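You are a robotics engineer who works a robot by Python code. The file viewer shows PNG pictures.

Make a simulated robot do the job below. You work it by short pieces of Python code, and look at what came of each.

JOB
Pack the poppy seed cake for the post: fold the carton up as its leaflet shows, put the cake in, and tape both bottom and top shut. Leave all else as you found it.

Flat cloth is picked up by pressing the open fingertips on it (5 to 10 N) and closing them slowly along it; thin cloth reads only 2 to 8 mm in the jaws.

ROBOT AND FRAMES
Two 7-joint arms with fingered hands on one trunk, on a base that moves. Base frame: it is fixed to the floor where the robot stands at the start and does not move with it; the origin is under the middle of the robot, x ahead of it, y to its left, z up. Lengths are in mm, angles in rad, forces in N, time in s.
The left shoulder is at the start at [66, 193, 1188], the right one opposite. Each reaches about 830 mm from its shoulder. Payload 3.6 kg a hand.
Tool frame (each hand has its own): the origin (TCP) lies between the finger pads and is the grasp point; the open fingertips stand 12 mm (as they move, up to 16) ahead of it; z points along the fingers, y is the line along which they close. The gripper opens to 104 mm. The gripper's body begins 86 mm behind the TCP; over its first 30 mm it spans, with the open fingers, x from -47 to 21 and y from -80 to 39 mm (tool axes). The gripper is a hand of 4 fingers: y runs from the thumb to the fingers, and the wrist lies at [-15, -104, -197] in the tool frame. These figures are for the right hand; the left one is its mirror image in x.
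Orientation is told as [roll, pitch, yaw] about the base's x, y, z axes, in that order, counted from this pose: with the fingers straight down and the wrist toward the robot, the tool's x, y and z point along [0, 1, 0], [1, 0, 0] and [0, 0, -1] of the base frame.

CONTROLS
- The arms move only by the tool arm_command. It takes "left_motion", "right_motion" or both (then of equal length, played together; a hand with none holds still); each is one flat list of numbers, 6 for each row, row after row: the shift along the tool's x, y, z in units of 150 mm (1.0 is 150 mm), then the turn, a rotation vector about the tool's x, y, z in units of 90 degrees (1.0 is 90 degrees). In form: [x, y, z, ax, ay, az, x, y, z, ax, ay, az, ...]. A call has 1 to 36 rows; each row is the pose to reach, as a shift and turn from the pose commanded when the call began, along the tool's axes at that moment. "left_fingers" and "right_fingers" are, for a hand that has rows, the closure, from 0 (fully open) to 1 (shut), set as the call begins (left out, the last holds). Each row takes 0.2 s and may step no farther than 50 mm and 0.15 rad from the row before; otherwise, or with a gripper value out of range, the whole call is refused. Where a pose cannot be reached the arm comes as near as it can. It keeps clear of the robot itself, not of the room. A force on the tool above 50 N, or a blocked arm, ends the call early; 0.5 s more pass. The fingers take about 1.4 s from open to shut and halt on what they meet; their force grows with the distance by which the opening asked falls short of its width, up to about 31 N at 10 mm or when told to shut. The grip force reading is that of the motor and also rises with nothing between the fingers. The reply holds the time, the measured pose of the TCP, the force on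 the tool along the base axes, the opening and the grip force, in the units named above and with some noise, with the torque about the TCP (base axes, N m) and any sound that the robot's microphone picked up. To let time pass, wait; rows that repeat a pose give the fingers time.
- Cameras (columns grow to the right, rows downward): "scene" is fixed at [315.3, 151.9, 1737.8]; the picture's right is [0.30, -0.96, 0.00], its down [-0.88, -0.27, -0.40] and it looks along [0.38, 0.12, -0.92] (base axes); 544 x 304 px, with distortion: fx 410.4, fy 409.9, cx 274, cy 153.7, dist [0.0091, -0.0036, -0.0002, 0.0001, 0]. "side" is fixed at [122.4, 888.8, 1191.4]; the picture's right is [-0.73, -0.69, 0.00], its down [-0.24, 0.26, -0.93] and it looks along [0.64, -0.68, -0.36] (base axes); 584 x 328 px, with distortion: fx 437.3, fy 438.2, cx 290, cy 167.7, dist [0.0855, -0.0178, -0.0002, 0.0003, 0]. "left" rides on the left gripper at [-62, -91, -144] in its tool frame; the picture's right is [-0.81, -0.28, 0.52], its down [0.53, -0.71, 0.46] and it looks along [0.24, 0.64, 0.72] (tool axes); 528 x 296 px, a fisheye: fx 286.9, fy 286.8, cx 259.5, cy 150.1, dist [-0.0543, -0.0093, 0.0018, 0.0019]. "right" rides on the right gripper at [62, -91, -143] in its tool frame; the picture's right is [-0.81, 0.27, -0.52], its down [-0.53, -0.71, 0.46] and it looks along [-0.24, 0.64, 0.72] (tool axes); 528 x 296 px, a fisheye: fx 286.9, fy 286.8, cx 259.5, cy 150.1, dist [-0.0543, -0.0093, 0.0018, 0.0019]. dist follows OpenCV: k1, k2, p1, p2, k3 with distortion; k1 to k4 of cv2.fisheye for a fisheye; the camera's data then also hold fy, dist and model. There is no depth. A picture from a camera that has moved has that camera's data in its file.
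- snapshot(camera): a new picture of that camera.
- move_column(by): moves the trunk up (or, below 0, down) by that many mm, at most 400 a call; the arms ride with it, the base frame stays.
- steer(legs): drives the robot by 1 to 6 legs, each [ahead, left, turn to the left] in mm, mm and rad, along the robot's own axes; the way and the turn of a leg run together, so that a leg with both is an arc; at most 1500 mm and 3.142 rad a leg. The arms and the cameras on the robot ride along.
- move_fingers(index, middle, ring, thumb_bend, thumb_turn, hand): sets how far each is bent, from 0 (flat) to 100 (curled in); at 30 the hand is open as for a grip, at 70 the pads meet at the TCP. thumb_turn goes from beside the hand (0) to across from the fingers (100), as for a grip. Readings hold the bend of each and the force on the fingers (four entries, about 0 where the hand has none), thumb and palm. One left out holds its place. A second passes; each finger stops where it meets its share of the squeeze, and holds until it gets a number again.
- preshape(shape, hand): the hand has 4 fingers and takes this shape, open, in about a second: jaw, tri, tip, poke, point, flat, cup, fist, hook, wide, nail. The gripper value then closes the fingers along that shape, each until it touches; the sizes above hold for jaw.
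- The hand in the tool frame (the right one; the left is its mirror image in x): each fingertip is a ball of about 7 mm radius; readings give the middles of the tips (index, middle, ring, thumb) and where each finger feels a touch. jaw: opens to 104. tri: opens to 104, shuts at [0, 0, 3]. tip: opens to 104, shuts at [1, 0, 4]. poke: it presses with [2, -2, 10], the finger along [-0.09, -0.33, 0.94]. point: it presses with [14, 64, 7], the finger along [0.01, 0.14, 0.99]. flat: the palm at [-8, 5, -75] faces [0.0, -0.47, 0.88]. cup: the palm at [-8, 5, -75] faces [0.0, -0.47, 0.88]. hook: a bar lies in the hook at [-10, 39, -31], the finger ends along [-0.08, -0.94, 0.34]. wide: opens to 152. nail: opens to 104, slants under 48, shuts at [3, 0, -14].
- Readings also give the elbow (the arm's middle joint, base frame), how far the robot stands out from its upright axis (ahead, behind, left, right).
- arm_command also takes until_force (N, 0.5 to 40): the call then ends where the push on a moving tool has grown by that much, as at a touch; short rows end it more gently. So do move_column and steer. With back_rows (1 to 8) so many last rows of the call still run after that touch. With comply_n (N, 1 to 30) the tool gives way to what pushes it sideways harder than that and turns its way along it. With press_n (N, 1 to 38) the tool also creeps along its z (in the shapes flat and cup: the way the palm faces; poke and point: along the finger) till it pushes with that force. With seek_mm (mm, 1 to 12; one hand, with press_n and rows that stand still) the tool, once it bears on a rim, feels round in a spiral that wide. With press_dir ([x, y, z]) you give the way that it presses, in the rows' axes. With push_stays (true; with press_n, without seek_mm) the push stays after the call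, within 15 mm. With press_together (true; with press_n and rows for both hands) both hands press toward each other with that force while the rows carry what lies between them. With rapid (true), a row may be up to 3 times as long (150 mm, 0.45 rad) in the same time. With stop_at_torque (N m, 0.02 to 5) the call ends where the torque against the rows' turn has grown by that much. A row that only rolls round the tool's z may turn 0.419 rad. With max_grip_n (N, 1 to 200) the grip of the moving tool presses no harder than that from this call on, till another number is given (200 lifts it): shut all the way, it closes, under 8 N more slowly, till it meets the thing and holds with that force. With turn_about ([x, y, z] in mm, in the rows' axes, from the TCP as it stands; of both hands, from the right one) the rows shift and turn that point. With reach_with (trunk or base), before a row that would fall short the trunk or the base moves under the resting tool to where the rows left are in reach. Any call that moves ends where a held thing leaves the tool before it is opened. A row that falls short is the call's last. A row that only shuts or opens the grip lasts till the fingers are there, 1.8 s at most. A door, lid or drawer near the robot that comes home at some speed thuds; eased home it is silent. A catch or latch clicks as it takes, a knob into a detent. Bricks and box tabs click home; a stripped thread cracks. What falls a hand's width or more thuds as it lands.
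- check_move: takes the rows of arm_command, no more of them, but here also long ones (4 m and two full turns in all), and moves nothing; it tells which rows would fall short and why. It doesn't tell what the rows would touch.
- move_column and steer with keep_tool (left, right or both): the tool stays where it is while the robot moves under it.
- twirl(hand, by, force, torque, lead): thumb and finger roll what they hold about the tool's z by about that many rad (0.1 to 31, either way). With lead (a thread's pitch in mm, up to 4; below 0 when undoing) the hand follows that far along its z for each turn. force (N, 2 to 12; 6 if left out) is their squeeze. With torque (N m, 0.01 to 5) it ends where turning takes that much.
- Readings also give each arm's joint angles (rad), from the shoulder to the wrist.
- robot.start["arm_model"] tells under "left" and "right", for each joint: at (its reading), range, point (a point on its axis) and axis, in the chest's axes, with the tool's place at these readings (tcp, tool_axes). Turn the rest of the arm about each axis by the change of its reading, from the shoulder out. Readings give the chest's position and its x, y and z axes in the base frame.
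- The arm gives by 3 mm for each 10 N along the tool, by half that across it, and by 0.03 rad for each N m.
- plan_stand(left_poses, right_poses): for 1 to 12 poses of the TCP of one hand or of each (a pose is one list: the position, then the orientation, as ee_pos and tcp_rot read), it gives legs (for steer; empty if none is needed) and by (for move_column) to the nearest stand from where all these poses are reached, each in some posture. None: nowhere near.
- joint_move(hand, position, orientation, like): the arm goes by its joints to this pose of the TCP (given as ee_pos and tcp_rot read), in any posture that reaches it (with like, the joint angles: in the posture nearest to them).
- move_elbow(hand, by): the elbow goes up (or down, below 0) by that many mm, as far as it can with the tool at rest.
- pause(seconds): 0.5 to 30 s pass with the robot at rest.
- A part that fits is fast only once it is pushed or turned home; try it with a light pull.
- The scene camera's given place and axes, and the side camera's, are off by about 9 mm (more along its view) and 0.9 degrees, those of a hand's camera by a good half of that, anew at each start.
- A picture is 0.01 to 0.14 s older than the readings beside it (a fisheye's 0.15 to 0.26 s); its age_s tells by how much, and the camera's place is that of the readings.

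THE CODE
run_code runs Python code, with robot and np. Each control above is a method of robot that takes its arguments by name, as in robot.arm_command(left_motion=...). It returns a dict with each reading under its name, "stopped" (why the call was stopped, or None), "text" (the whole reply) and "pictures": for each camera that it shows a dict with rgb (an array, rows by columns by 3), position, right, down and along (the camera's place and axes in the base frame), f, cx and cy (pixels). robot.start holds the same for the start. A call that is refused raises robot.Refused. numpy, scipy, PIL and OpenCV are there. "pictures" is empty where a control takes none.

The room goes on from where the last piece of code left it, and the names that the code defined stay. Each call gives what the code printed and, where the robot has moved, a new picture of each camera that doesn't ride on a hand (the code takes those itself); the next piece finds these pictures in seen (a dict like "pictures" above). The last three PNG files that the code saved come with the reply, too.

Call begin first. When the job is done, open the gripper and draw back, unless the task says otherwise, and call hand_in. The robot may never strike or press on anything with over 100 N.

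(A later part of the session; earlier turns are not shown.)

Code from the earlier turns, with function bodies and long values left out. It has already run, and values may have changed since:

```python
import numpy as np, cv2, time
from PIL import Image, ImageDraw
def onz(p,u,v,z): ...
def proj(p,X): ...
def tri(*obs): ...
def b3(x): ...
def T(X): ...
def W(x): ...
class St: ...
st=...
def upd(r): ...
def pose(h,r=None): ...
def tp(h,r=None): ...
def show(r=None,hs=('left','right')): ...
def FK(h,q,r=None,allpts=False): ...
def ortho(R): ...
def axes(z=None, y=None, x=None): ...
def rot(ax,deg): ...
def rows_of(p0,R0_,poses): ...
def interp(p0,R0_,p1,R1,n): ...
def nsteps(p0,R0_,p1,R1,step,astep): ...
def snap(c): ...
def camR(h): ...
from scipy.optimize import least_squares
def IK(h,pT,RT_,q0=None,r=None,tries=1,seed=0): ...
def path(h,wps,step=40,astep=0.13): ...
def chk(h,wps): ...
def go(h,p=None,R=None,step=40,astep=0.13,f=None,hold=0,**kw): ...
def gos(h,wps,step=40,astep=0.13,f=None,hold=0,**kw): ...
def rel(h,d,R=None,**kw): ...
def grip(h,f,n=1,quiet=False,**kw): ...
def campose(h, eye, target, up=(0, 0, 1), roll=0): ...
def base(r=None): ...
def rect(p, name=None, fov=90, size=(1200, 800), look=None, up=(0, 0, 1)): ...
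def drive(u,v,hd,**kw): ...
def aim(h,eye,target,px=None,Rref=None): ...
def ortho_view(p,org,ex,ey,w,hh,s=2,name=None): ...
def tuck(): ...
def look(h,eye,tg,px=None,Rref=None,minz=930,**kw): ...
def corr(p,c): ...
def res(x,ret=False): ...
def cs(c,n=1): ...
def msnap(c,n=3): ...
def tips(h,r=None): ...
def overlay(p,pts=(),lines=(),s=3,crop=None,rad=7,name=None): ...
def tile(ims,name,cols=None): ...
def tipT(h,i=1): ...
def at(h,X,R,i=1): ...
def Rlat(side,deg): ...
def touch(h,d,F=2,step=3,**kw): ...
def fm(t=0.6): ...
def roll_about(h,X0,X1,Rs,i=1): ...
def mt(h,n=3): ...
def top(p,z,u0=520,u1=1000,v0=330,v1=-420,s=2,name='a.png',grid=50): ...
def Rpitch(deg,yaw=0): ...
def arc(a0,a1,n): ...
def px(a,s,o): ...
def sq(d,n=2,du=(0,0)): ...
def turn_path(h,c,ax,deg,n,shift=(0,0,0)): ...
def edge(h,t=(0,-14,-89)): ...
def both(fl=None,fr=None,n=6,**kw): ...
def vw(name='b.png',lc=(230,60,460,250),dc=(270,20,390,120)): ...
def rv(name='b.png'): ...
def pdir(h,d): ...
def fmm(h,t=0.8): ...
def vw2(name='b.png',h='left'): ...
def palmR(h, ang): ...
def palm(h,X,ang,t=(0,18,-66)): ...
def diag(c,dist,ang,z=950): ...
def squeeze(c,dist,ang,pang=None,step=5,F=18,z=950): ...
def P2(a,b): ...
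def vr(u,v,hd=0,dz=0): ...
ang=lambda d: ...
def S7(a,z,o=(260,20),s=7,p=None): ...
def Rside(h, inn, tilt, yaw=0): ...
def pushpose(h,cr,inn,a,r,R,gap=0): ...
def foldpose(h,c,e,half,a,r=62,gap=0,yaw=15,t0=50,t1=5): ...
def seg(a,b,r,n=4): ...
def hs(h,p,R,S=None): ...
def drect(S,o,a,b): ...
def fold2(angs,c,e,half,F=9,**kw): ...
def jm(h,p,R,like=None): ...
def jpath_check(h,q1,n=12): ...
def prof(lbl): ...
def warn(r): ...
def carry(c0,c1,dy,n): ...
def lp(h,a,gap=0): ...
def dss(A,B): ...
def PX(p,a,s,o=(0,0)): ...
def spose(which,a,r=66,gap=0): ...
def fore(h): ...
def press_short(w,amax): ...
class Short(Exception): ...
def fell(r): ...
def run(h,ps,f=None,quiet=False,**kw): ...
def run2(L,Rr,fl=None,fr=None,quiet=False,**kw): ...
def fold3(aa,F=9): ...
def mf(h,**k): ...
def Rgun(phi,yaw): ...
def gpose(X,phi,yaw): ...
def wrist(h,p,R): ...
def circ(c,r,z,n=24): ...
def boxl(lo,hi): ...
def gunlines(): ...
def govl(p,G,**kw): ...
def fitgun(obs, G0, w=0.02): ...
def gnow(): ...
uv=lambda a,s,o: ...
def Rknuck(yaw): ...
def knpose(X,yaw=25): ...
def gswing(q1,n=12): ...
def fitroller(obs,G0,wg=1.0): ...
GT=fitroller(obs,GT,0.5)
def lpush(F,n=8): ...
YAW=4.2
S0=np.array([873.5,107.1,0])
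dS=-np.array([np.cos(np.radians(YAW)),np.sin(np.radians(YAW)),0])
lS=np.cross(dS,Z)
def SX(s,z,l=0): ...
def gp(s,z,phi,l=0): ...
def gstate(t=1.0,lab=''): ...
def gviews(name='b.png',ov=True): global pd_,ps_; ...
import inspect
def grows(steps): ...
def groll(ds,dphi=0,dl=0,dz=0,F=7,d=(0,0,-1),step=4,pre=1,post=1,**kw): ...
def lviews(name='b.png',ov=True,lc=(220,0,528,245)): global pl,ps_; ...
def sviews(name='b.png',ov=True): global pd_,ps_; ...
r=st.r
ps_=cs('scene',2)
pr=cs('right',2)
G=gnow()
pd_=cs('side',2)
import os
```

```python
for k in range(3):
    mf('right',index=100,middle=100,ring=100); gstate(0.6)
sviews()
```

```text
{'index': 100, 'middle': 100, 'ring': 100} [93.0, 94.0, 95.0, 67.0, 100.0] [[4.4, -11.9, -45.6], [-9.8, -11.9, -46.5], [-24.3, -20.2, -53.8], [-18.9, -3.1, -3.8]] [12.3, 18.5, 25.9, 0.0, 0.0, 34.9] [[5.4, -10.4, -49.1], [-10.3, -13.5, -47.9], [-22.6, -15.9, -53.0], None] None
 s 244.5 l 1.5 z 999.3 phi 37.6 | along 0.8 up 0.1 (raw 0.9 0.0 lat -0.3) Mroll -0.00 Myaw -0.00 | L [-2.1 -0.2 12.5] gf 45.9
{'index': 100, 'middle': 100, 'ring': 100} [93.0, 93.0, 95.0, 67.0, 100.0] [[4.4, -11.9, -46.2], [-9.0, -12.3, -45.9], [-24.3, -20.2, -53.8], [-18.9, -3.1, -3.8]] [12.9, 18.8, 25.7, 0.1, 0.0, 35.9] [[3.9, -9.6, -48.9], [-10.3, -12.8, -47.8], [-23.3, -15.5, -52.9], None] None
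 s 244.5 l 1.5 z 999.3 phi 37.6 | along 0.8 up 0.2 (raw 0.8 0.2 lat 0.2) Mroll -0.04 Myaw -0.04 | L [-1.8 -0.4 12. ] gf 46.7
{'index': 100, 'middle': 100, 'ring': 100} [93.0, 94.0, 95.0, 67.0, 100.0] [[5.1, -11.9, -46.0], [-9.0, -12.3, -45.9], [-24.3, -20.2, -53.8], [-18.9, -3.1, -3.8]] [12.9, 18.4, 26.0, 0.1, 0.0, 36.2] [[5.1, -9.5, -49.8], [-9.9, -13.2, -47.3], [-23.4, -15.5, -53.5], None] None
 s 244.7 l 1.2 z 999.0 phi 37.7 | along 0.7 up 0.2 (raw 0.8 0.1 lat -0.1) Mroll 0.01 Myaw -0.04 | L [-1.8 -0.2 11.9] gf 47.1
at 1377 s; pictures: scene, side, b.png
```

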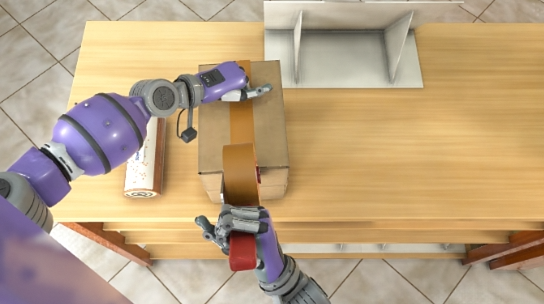

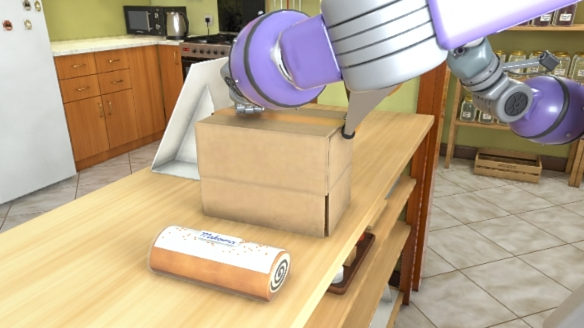

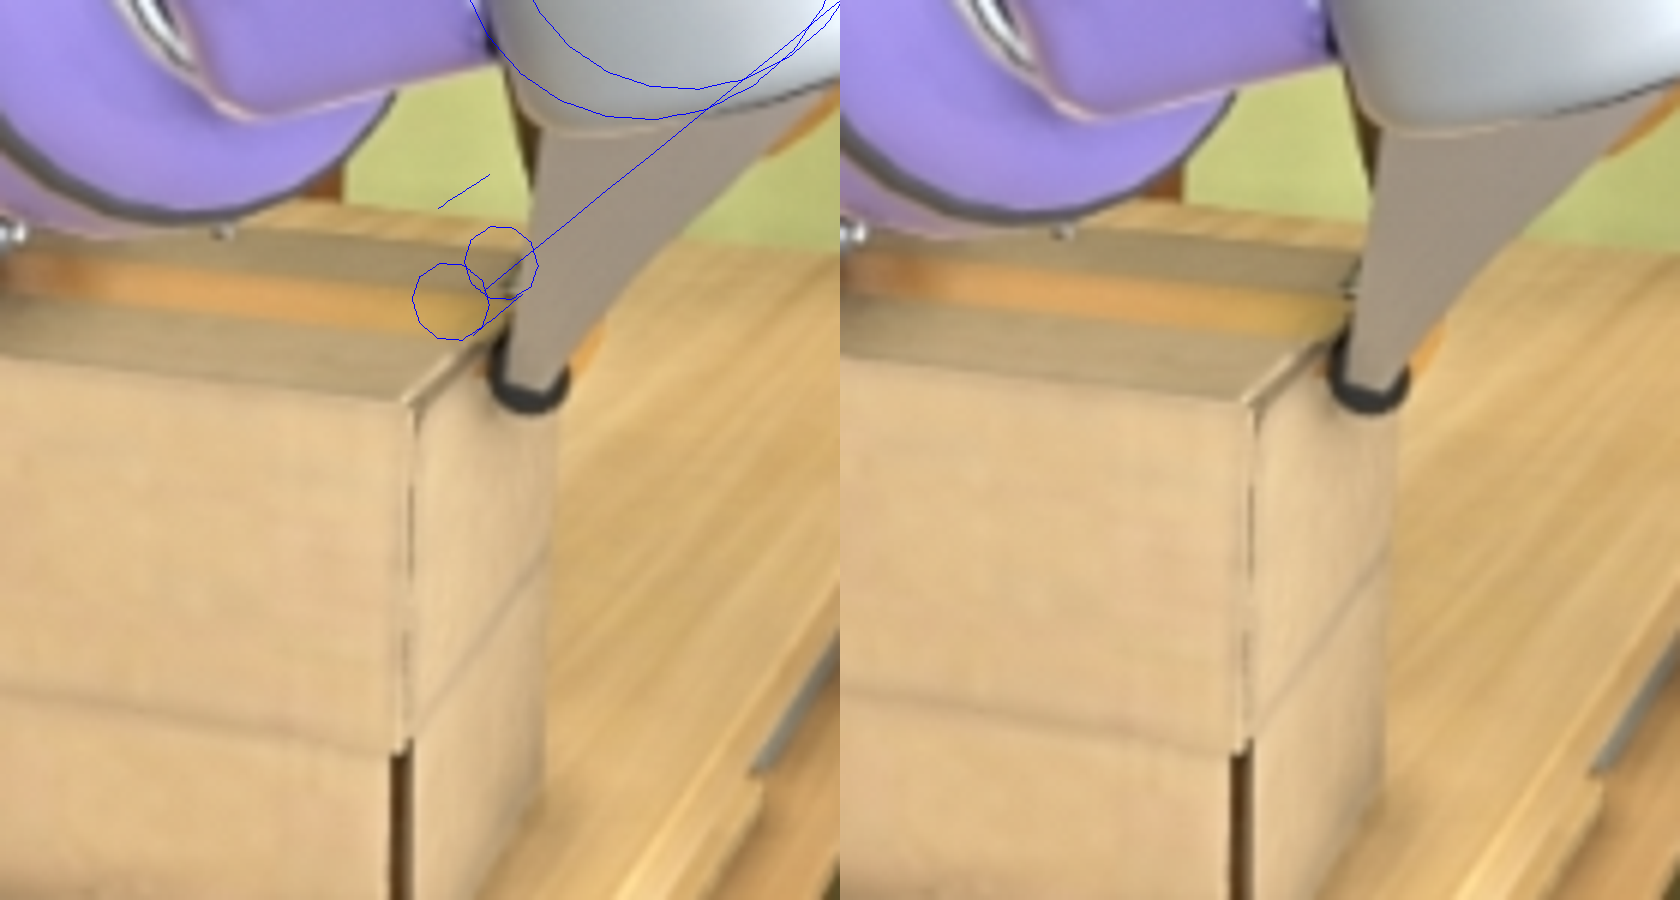

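```python
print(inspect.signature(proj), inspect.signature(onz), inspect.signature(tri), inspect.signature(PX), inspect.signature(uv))
GT0={k:v.copy() for k,v in GT.items()}
PIV=np.array([222,27,0.])
def gtmod(G0,th,dx,dl=0):
    R=G0['R']@rot(np.array([0,0,1.]),th); p=G0['p']+G0['R']@PIV-R@(PIV-[dx,0,dl]); return dict(p=p,R=R)
def fitside(pic,px,G0=None):
    G0=G0 or GT0; P,Rt=tp('right')
    def f(x):
        g=gtmod(G0,*x); return proj(pic,W(P+Rt@(g['p']+g['R']@[0,0,26.])))[0]-px
    s=least_squares(f,[0,0]); g=gtmod(G0,*s.x); X=P+Rt@g['p']; Rg=Rt@g['R']
    print('swing %.1f deg slip %.1f | s %.1f l %.1f z %.1f phi %.1f'%(s.x[0],s.x[1],(X-S0)@dS,(X-S0)@lS,X[2],np.degrees(np.arctan2(Rg[2,0],Rg[:,0]@dS)))); return g
g=fitside(pd_,np.array([260+530/6-.5,70+378/6-.5]))
GT.update(g); gstate()
for ph in (35,25,15,5):
    print(ph,chk('right',[gp(262,980,ph),gp(262,950,ph),gp(262,914,ph)]))
sviews()
```

```text
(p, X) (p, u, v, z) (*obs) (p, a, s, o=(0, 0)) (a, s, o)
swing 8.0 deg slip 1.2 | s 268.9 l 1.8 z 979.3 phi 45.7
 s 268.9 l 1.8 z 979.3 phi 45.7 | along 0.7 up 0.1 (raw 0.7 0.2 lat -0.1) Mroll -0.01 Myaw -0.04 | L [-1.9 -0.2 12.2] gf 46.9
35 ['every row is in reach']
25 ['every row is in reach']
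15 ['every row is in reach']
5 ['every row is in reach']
at 1378 s; pictures: scene, side, b.png
```

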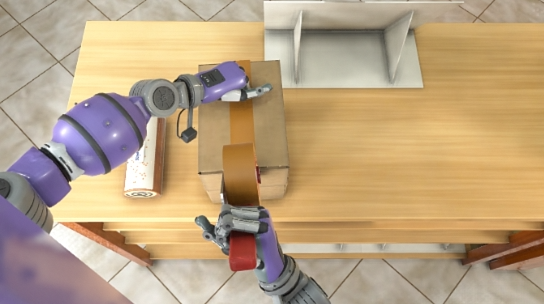

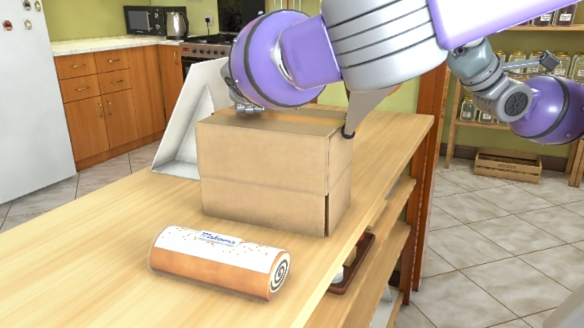

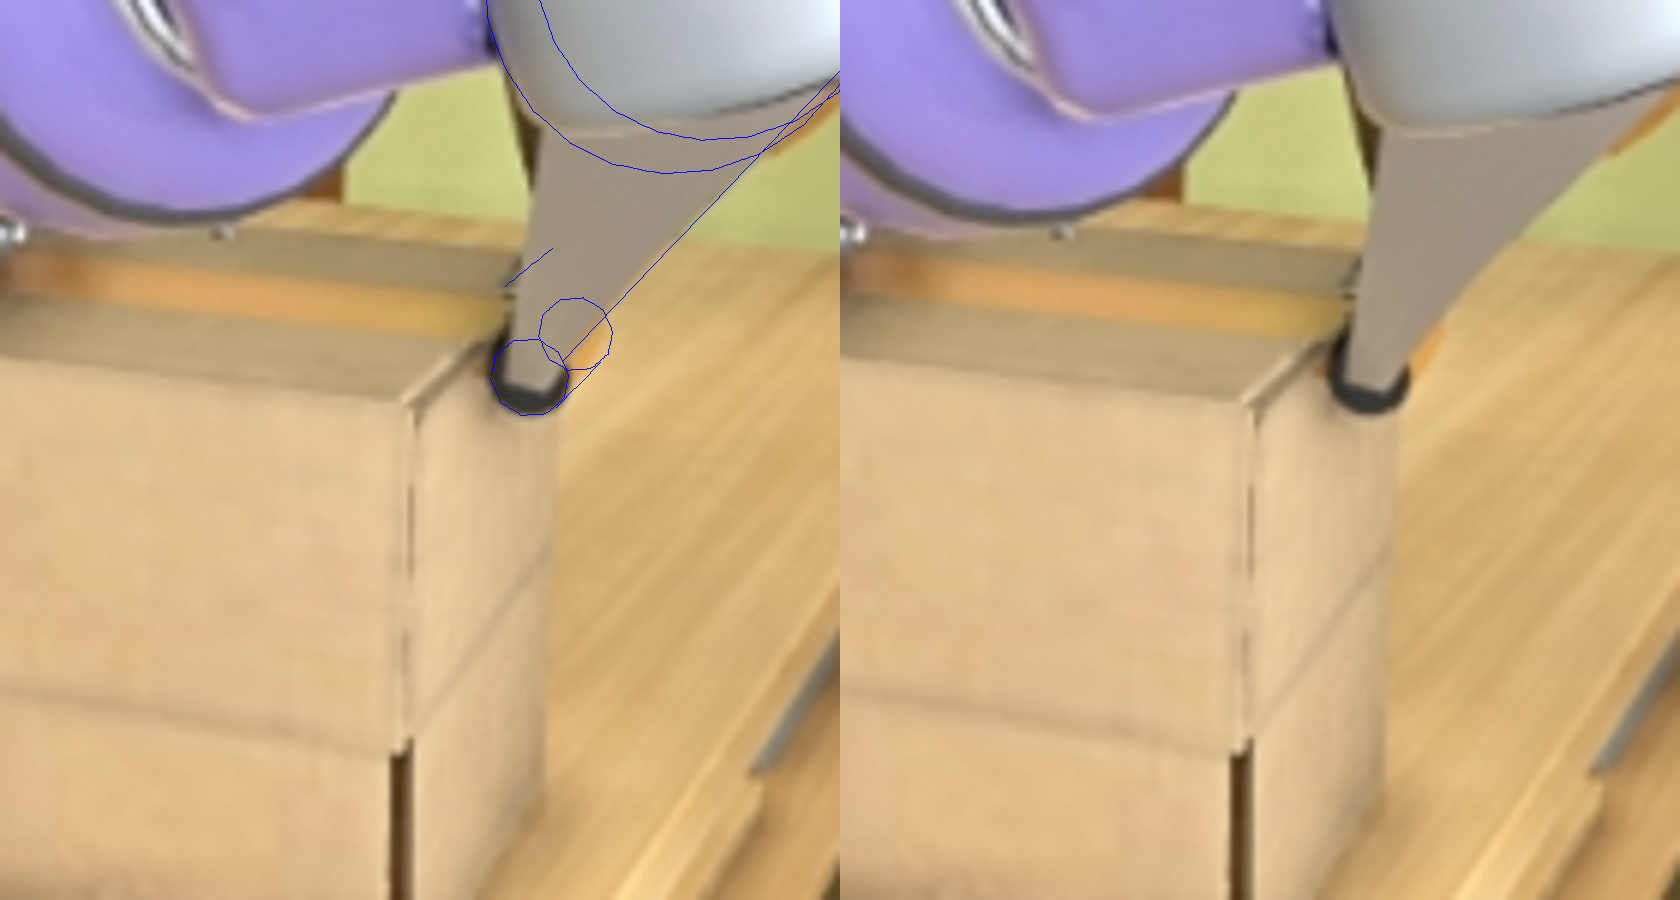

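```python
def cart(s0=0,s1=251,z0=884,z1=989.5,w=84.5):
    L=[]
    for l in (-w,w): L+= [(SX(s0,z1,l),SX(s1,z1,l)),(SX(s1,z0,l),SX(s1,z1,l)),(SX(s0,z0,l),SX(s0,z1,l)),(SX(s0,z0,l),SX(s1,z0,l))]
    L+=[(SX(s1,z1,-w),SX(s1,z1,w)),(SX(s0,z1,-w),SX(s0,z1,w)),(SX(s1,z0,-w),SX(s1,z0,w)),(SX(s1,z0,26),SX(s1,z1,26))]
    return L
pd_=cs('side',6)
overlay(pd_,lines=cart(),s=10,crop=(290,90,380,180),name='a.png'); overlay(pd_,s=16,crop=(315,100,375,155),name='c.png'); None
```

```text
at 1378 s; pictures: a.png, c.png
```

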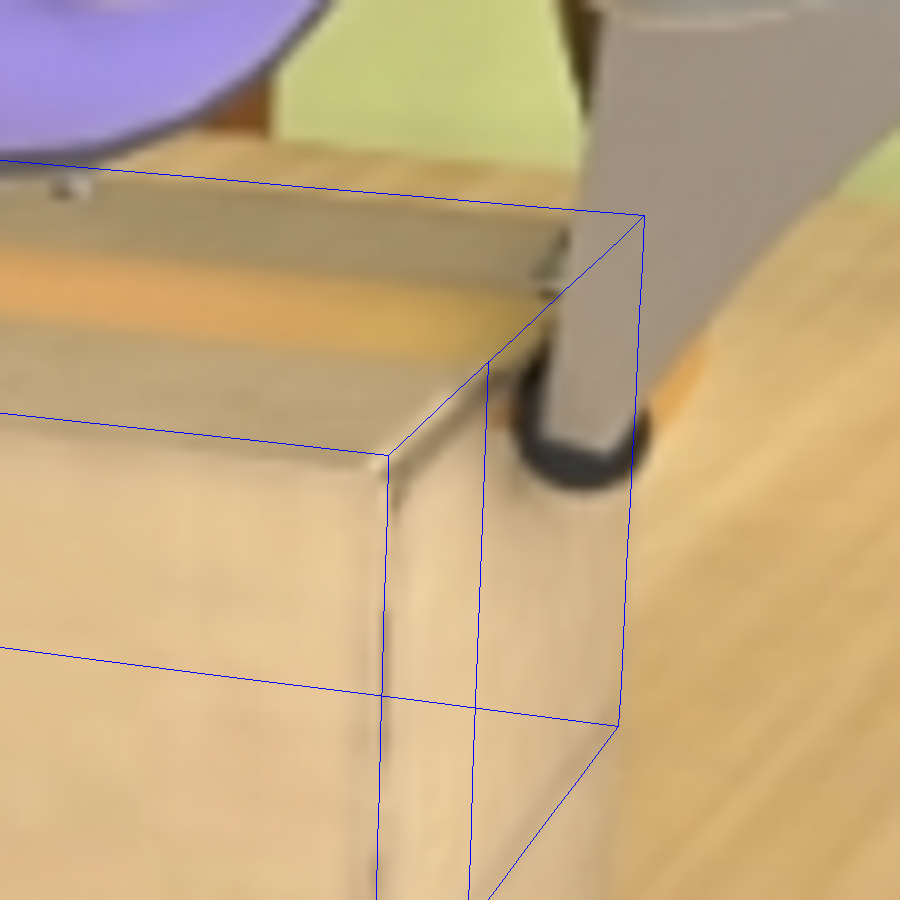

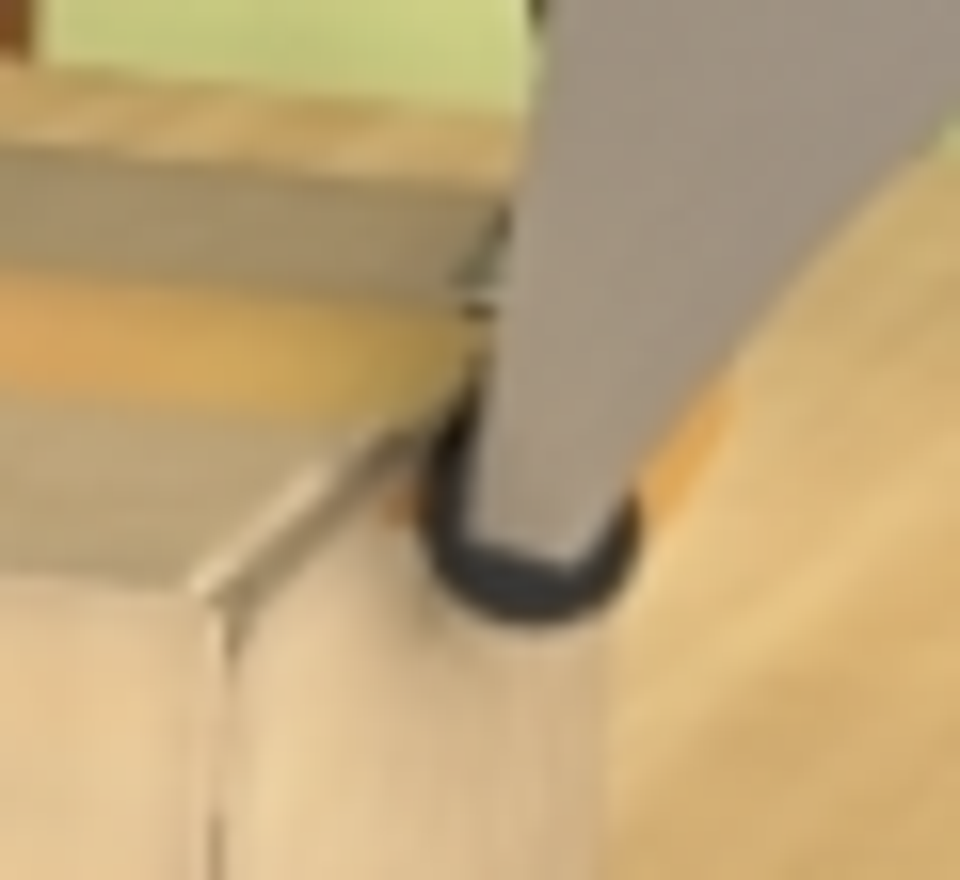

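```python
groll(0,dz=-8,F=0,step=2,pre=0); gstate()
groll(1,dphi=-17,dl=-0.5,F=0,pre=0); gstate()
groll(0,dphi=-17,F=0,pre=0); gstate()
print(st.r['right_joint angles'],T(st.r['right_elbow']))
sviews()
```

```text
s 268.4 l 0.4 z 970.3 phi 45.7 | along 0.8 up 0.3 (raw 1.0 0.1 lat 0.0) Mroll -0.03 Myaw -0.03 | L [-1.9 -0.2 12.2] gf 46.7
 s 269.0 l -0.7 z 970.6 phi 28.6 | along -0.0 up 0.3 (raw 0.0 0.2 lat -0.0) Mroll -0.02 Myaw -0.02 | L [-1.6 -0.3 12.2] gf 47.5
 s 267.2 l -1.1 z 970.1 phi 11.7 | along 0.0 up 0.1 (raw 0.1 0.0 lat -0.1) Mroll -0.04 Myaw 0.00 | L [-1.6 -0.6 12.3] gf 46.8
[0.075, 0.323, -0.735, 1.707, -0.243, 1.374, 0.955] [ 190.323 -203.773  977.9  ]
at 1388 s; pictures: scene, side, b.png
```

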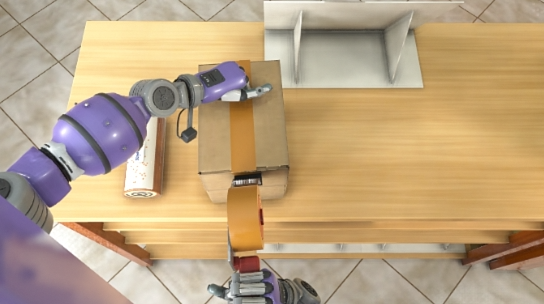

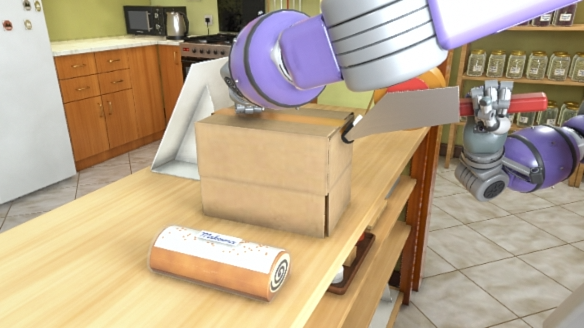

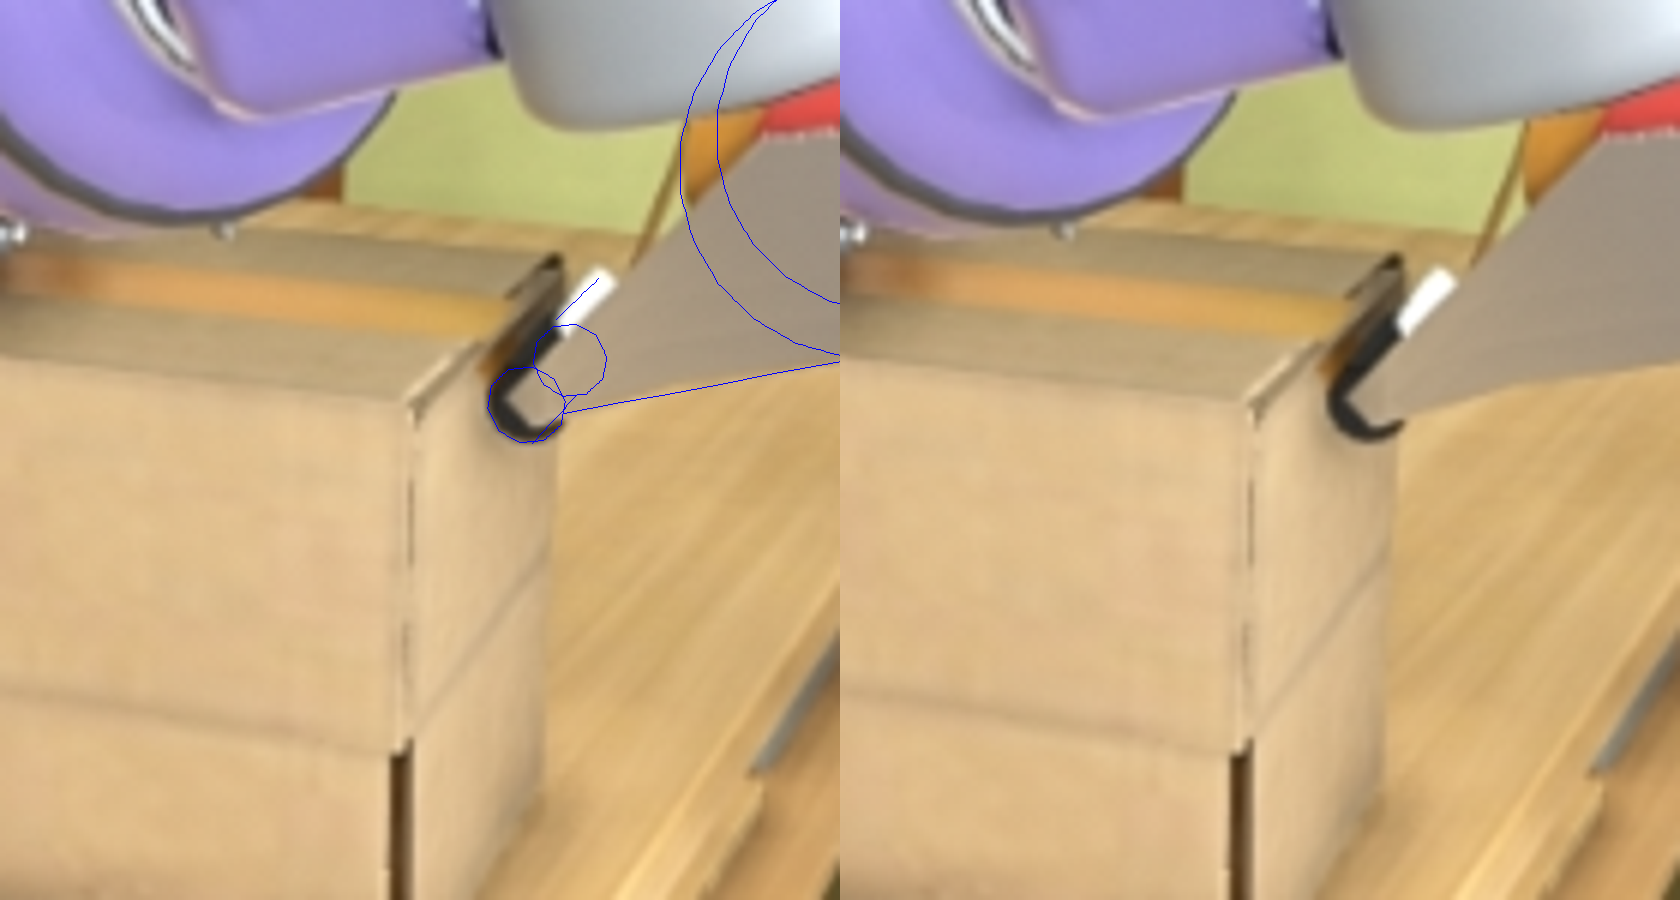

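```python
ps_=cs('scene',4); pd_=cs('side',4); G=gnow()
tile([govl(ps_,G,s=7,crop=(185,150,305,290)),overlay(ps_,s=7,crop=(185,150,305,290))],'b.png')
govl(pd_,G,s=6,crop=(320,60,584,210),name='a.png');None
```

```text
at 1388 s; pictures: b.png, a.png
```

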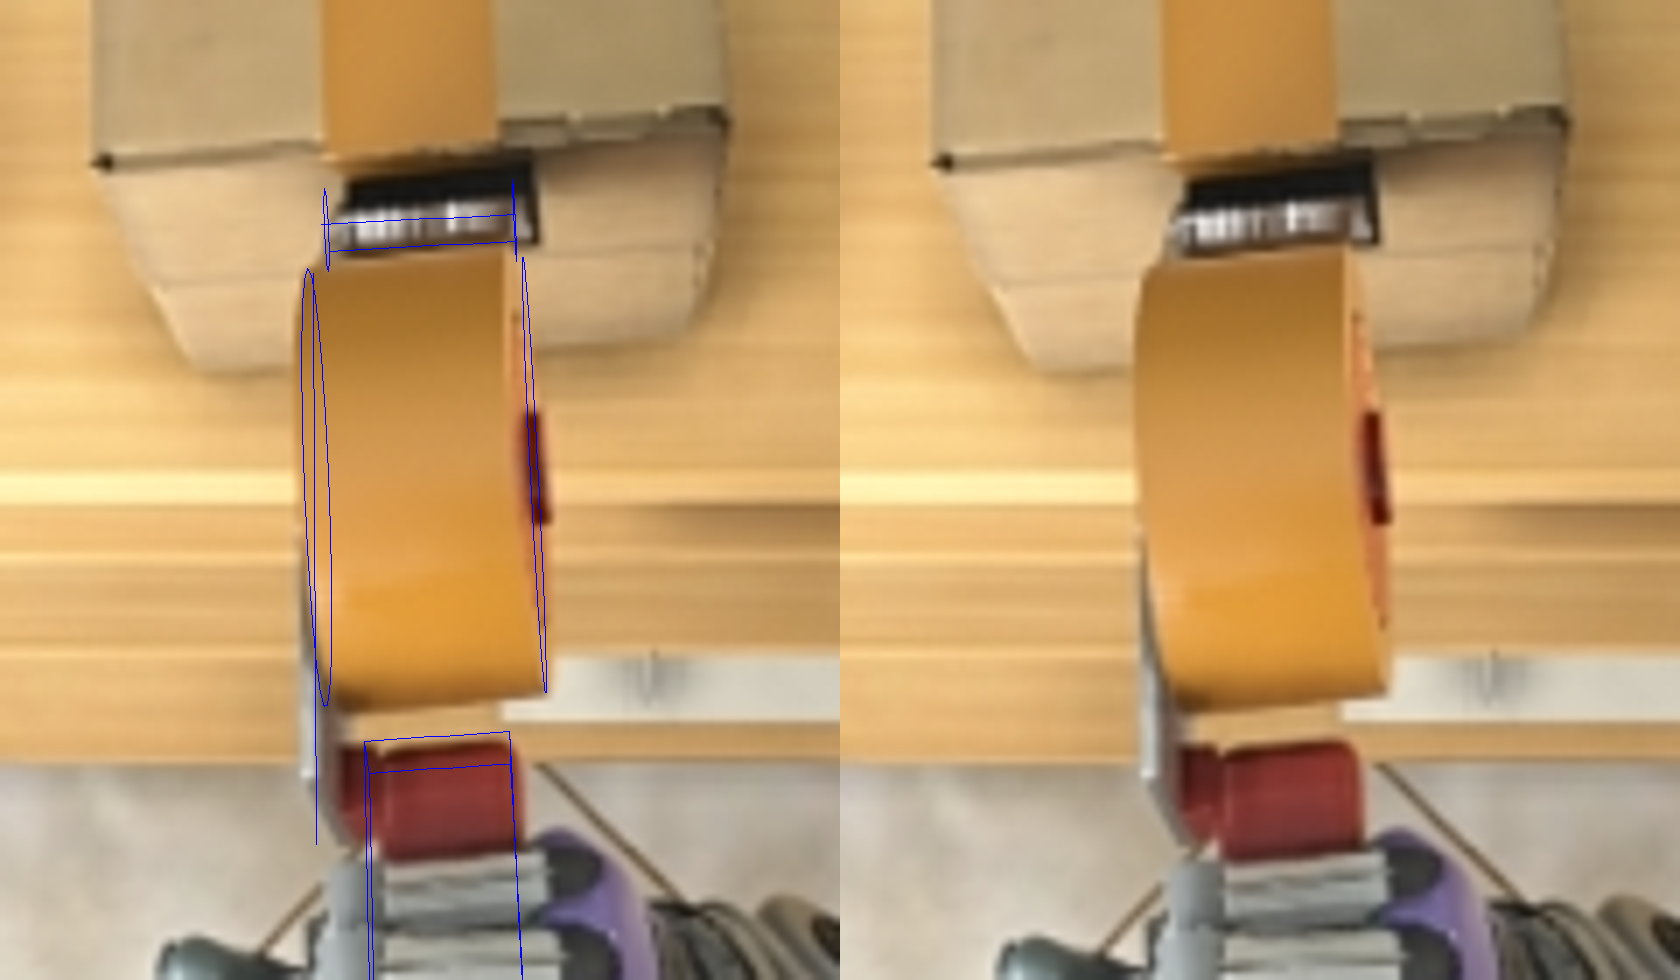

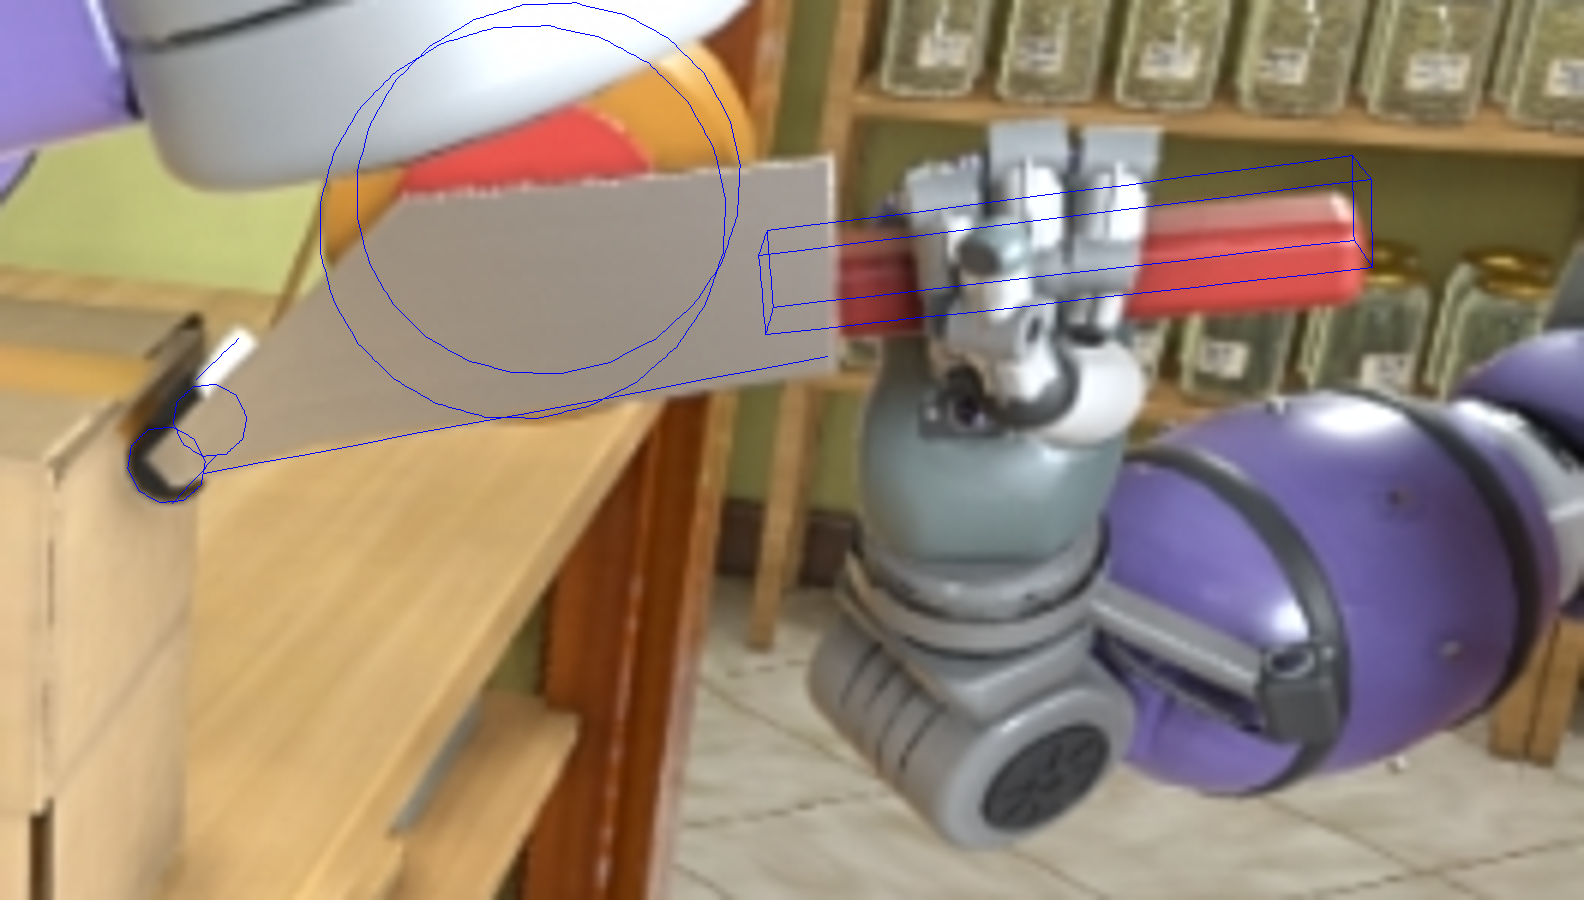

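```python
PR=tp('right'); A=lambda a:np.array(uv(a,7,(185,150))); B=lambda a:np.array(uv(a,6,(320,60)))
obs=[(ps_,PR,(0,0,-26),A((535,205))),(pd_,PR,(0,0,26),B((167,466))),(ps_,PR,(12.5,24,26),A((333,228))),(ps_,PR,(12.5,24,-26),A((517,214))),
(ps_,PR,(104,55,-29),A((535,468))),(pd_,PR,(177,12.5,30),B((835,368))),(pd_,PR,(295,27,0),B((1350,245))),(pd_,PR,(12.5,24,-26),B((240,332))),(ps_,PR,(162,38,0),A((448,745)))]
g=fitroller(obs,GT,0.15); GTb=dict(GT); GT.update(g); G=gnow(); print(G[1].round(3), (Rgun(0,YAW).T@G[1]).round(3)); gstate()
tile([govl(ps_,G,s=7,crop=(185,150,305,290)),overlay(ps_,s=7,crop=(185,150,305,290))],'b.png')
govl(pd_,G,s=6,crop=(320,60,584,210),name='a.png');None
```

```text
res [-1.8  1.2  0.3  0.4 -1.  -0.1  1.4 -2.   2.4  1.  -1.9  3.   2.5 -1.7 -0.9 -1.2 -0.4 -0.8] change [ 0.1 -3.5 -5.3] [ 5.6  0.5 -1.6] [-229.6  -31.7  -88. ]
[[-0.981  0.167 -0.101]
 [-0.086  0.094  0.992]
 [ 0.175  0.981 -0.078]] [[ 0.984 -0.173  0.028]
 [ 0.175  0.981 -0.078]
 [-0.014  0.081  0.997]]
 s 266.0 l -5.1 z 970.6 phi 10.1 | along -0.1 up -0.1 (raw -0.2 0.1 lat -0.1) Mroll 0.00 Myaw -0.03 | L [-1.9  0.  12.7] gf 47.1
at 1389 s; pictures: scene, side, b.png, a.png
```

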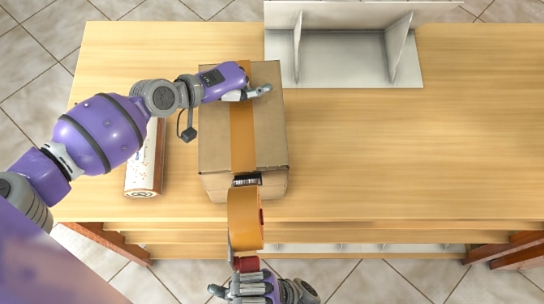

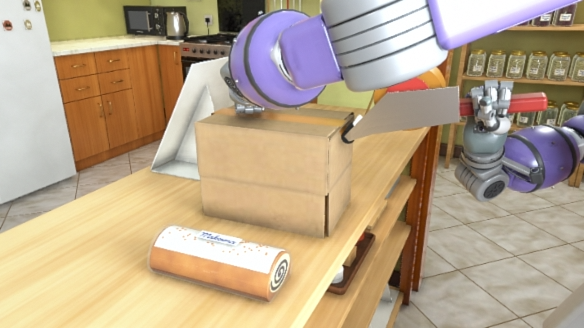

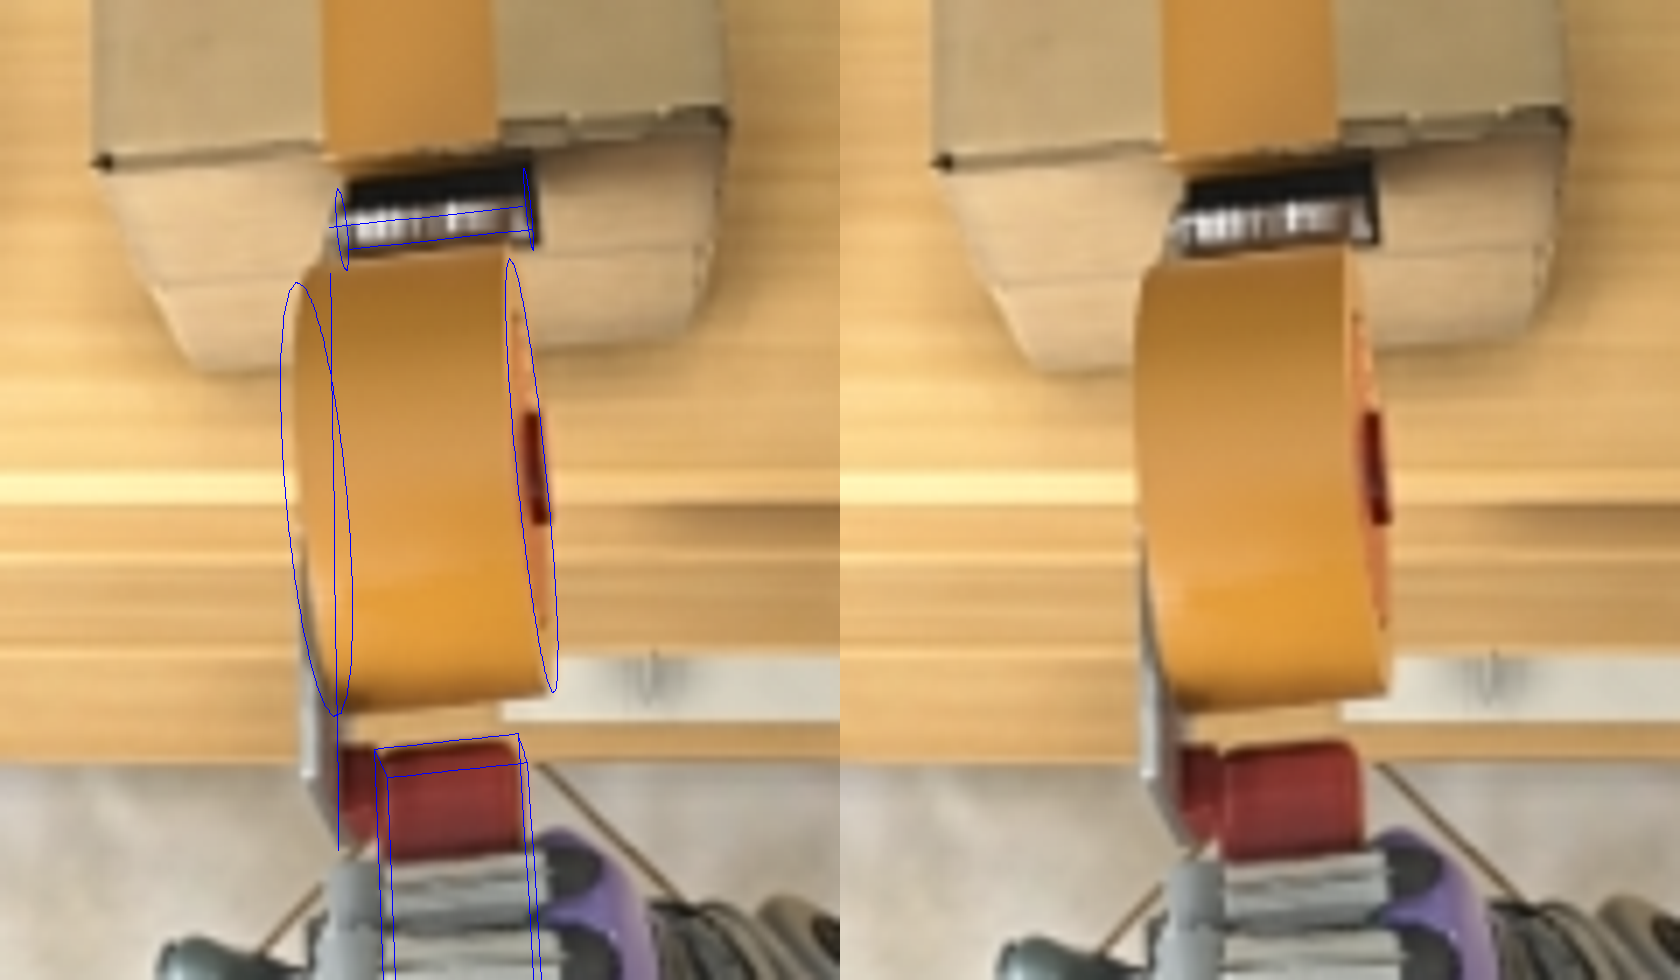

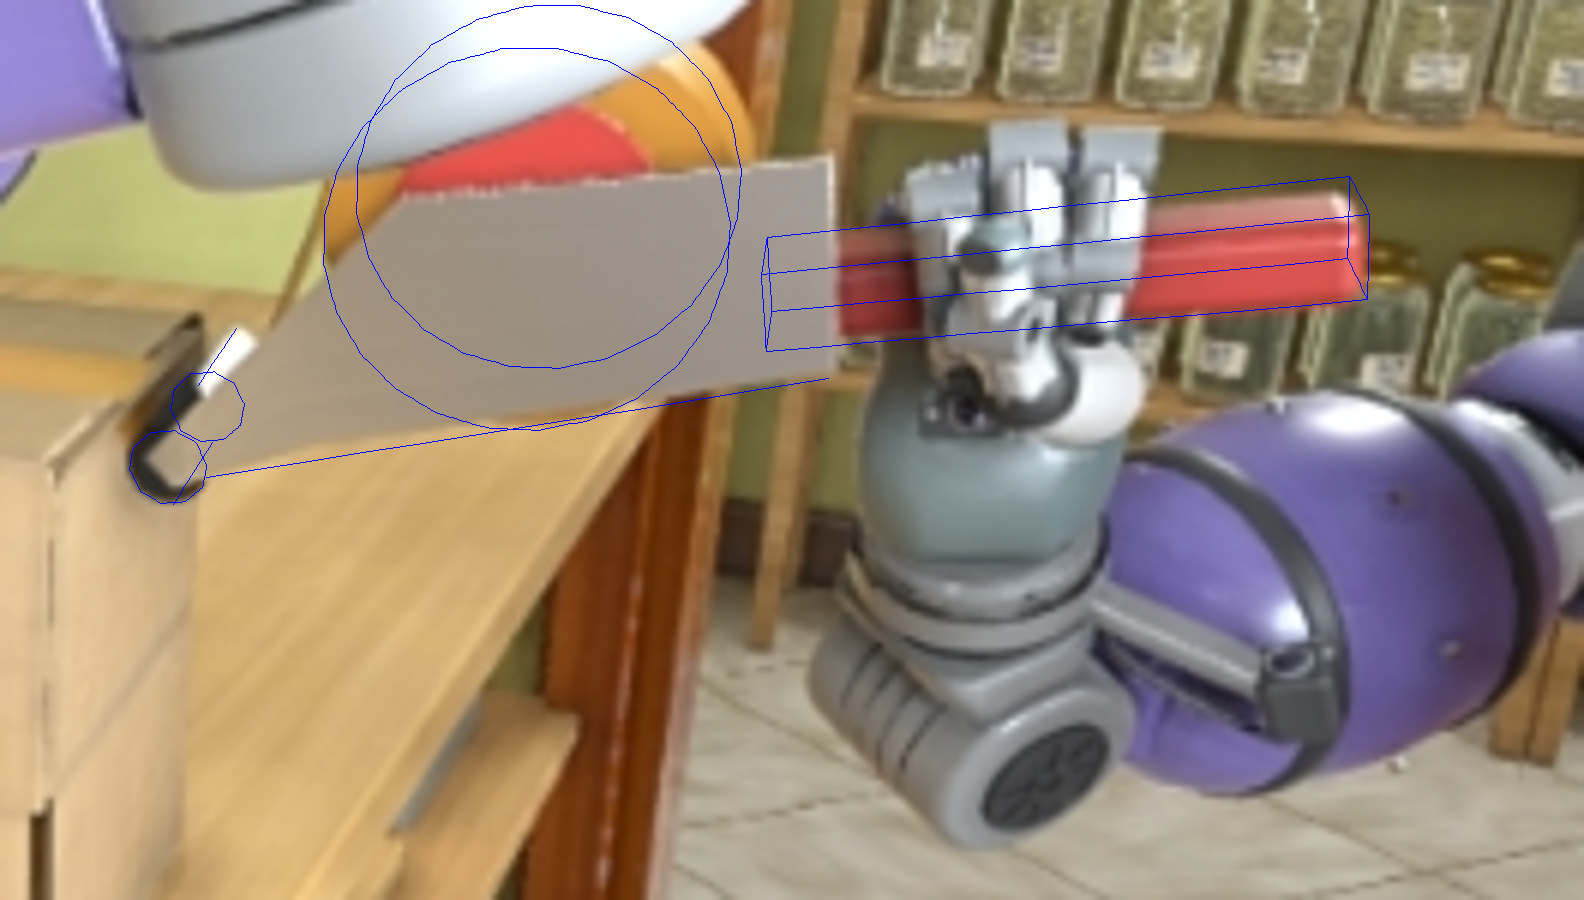

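```python
gos('right',[gp(267,973,7,l=0.5)],step=4,astep=0.03); gstate()
for k in range(8):
    groll(-1.2,F=0,step=2.5,pre=0); f=gstate(0.7)
    if f[0]>3.3: break
def nviews():
    global ps_,pd_
    ps_=cs('scene',3); pd_=cs('side',3); G=gnow()
    tile([overlay(ps_,s=8,crop=(190,150,300,250)),overlay(pd_,s=8,crop=(305,95,415,195))],'b.png')
nviews()
```

```text
right T [ 377.7  131.1 1055.9] x [-0.99 -0.09  0.07] y [ 0.1  -0.45  0.89] z [-0.05  0.89  0.46] F [-0.6  0.3 -3.4] M [0.21 0.51 0.02] gap 34.1 gf 47.4 ff [13.3, 18.2, 26.1, 0.0, 0.0, 36.6] q [ 0.09  0.25 -0.74  1.61 -0.24  1.49  0.89]
  > left_touch: [-, [10.0, 9.1, -26.4], -, -]
  > right_touch: [[4.9, -10.1, -48.3], [-10.2, -12.6, -48.5], [-22.7, -15.4, -52.9], -]
 s 266.9 l 1.3 z 972.3 phi 7.1 | along 0.2 up 0.2 (raw 0.2 0.3 lat 0.0) Mroll -0.01 Myaw 0.03 | L [-1.1  0.4 12.4] gf 46.9
 s 266.9 l 1.2 z 972.2 phi 7.0 | along -0.3 up -0.1 (raw -0.3 -0.0 lat 0.0) Mroll -0.01 Myaw -0.03 | L [-1.1  0.6 12.4] gf 47.6
 s 266.0 l 0.9 z 972.6 phi 7.0 | along -0.1 up 0.0 (raw -0.2 0.3 lat 0.1) Mroll -0.02 Myaw -0.02 | L [-0.6  0.8 12. ] gf 47.1
 s 264.1 l -1.0 z 970.7 phi 7.3 | along 3.0 up 0.3 (raw 3.1 0.2 lat 0.3) Mroll -0.03 Myaw 0.10 | L [-0.2  0.2 11.9] gf 47.0
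  !! heard: rip
 s 263.5 l 0.4 z 970.5 phi 7.5 | along 4.3 up 0.5 (raw 4.2 0.6 lat -0.1) Mroll -0.01 Myaw 0.08 | L [-0.1  0.4 12.1] gf 47.7
at 1396 s; pictures: scene, side, b.png
```

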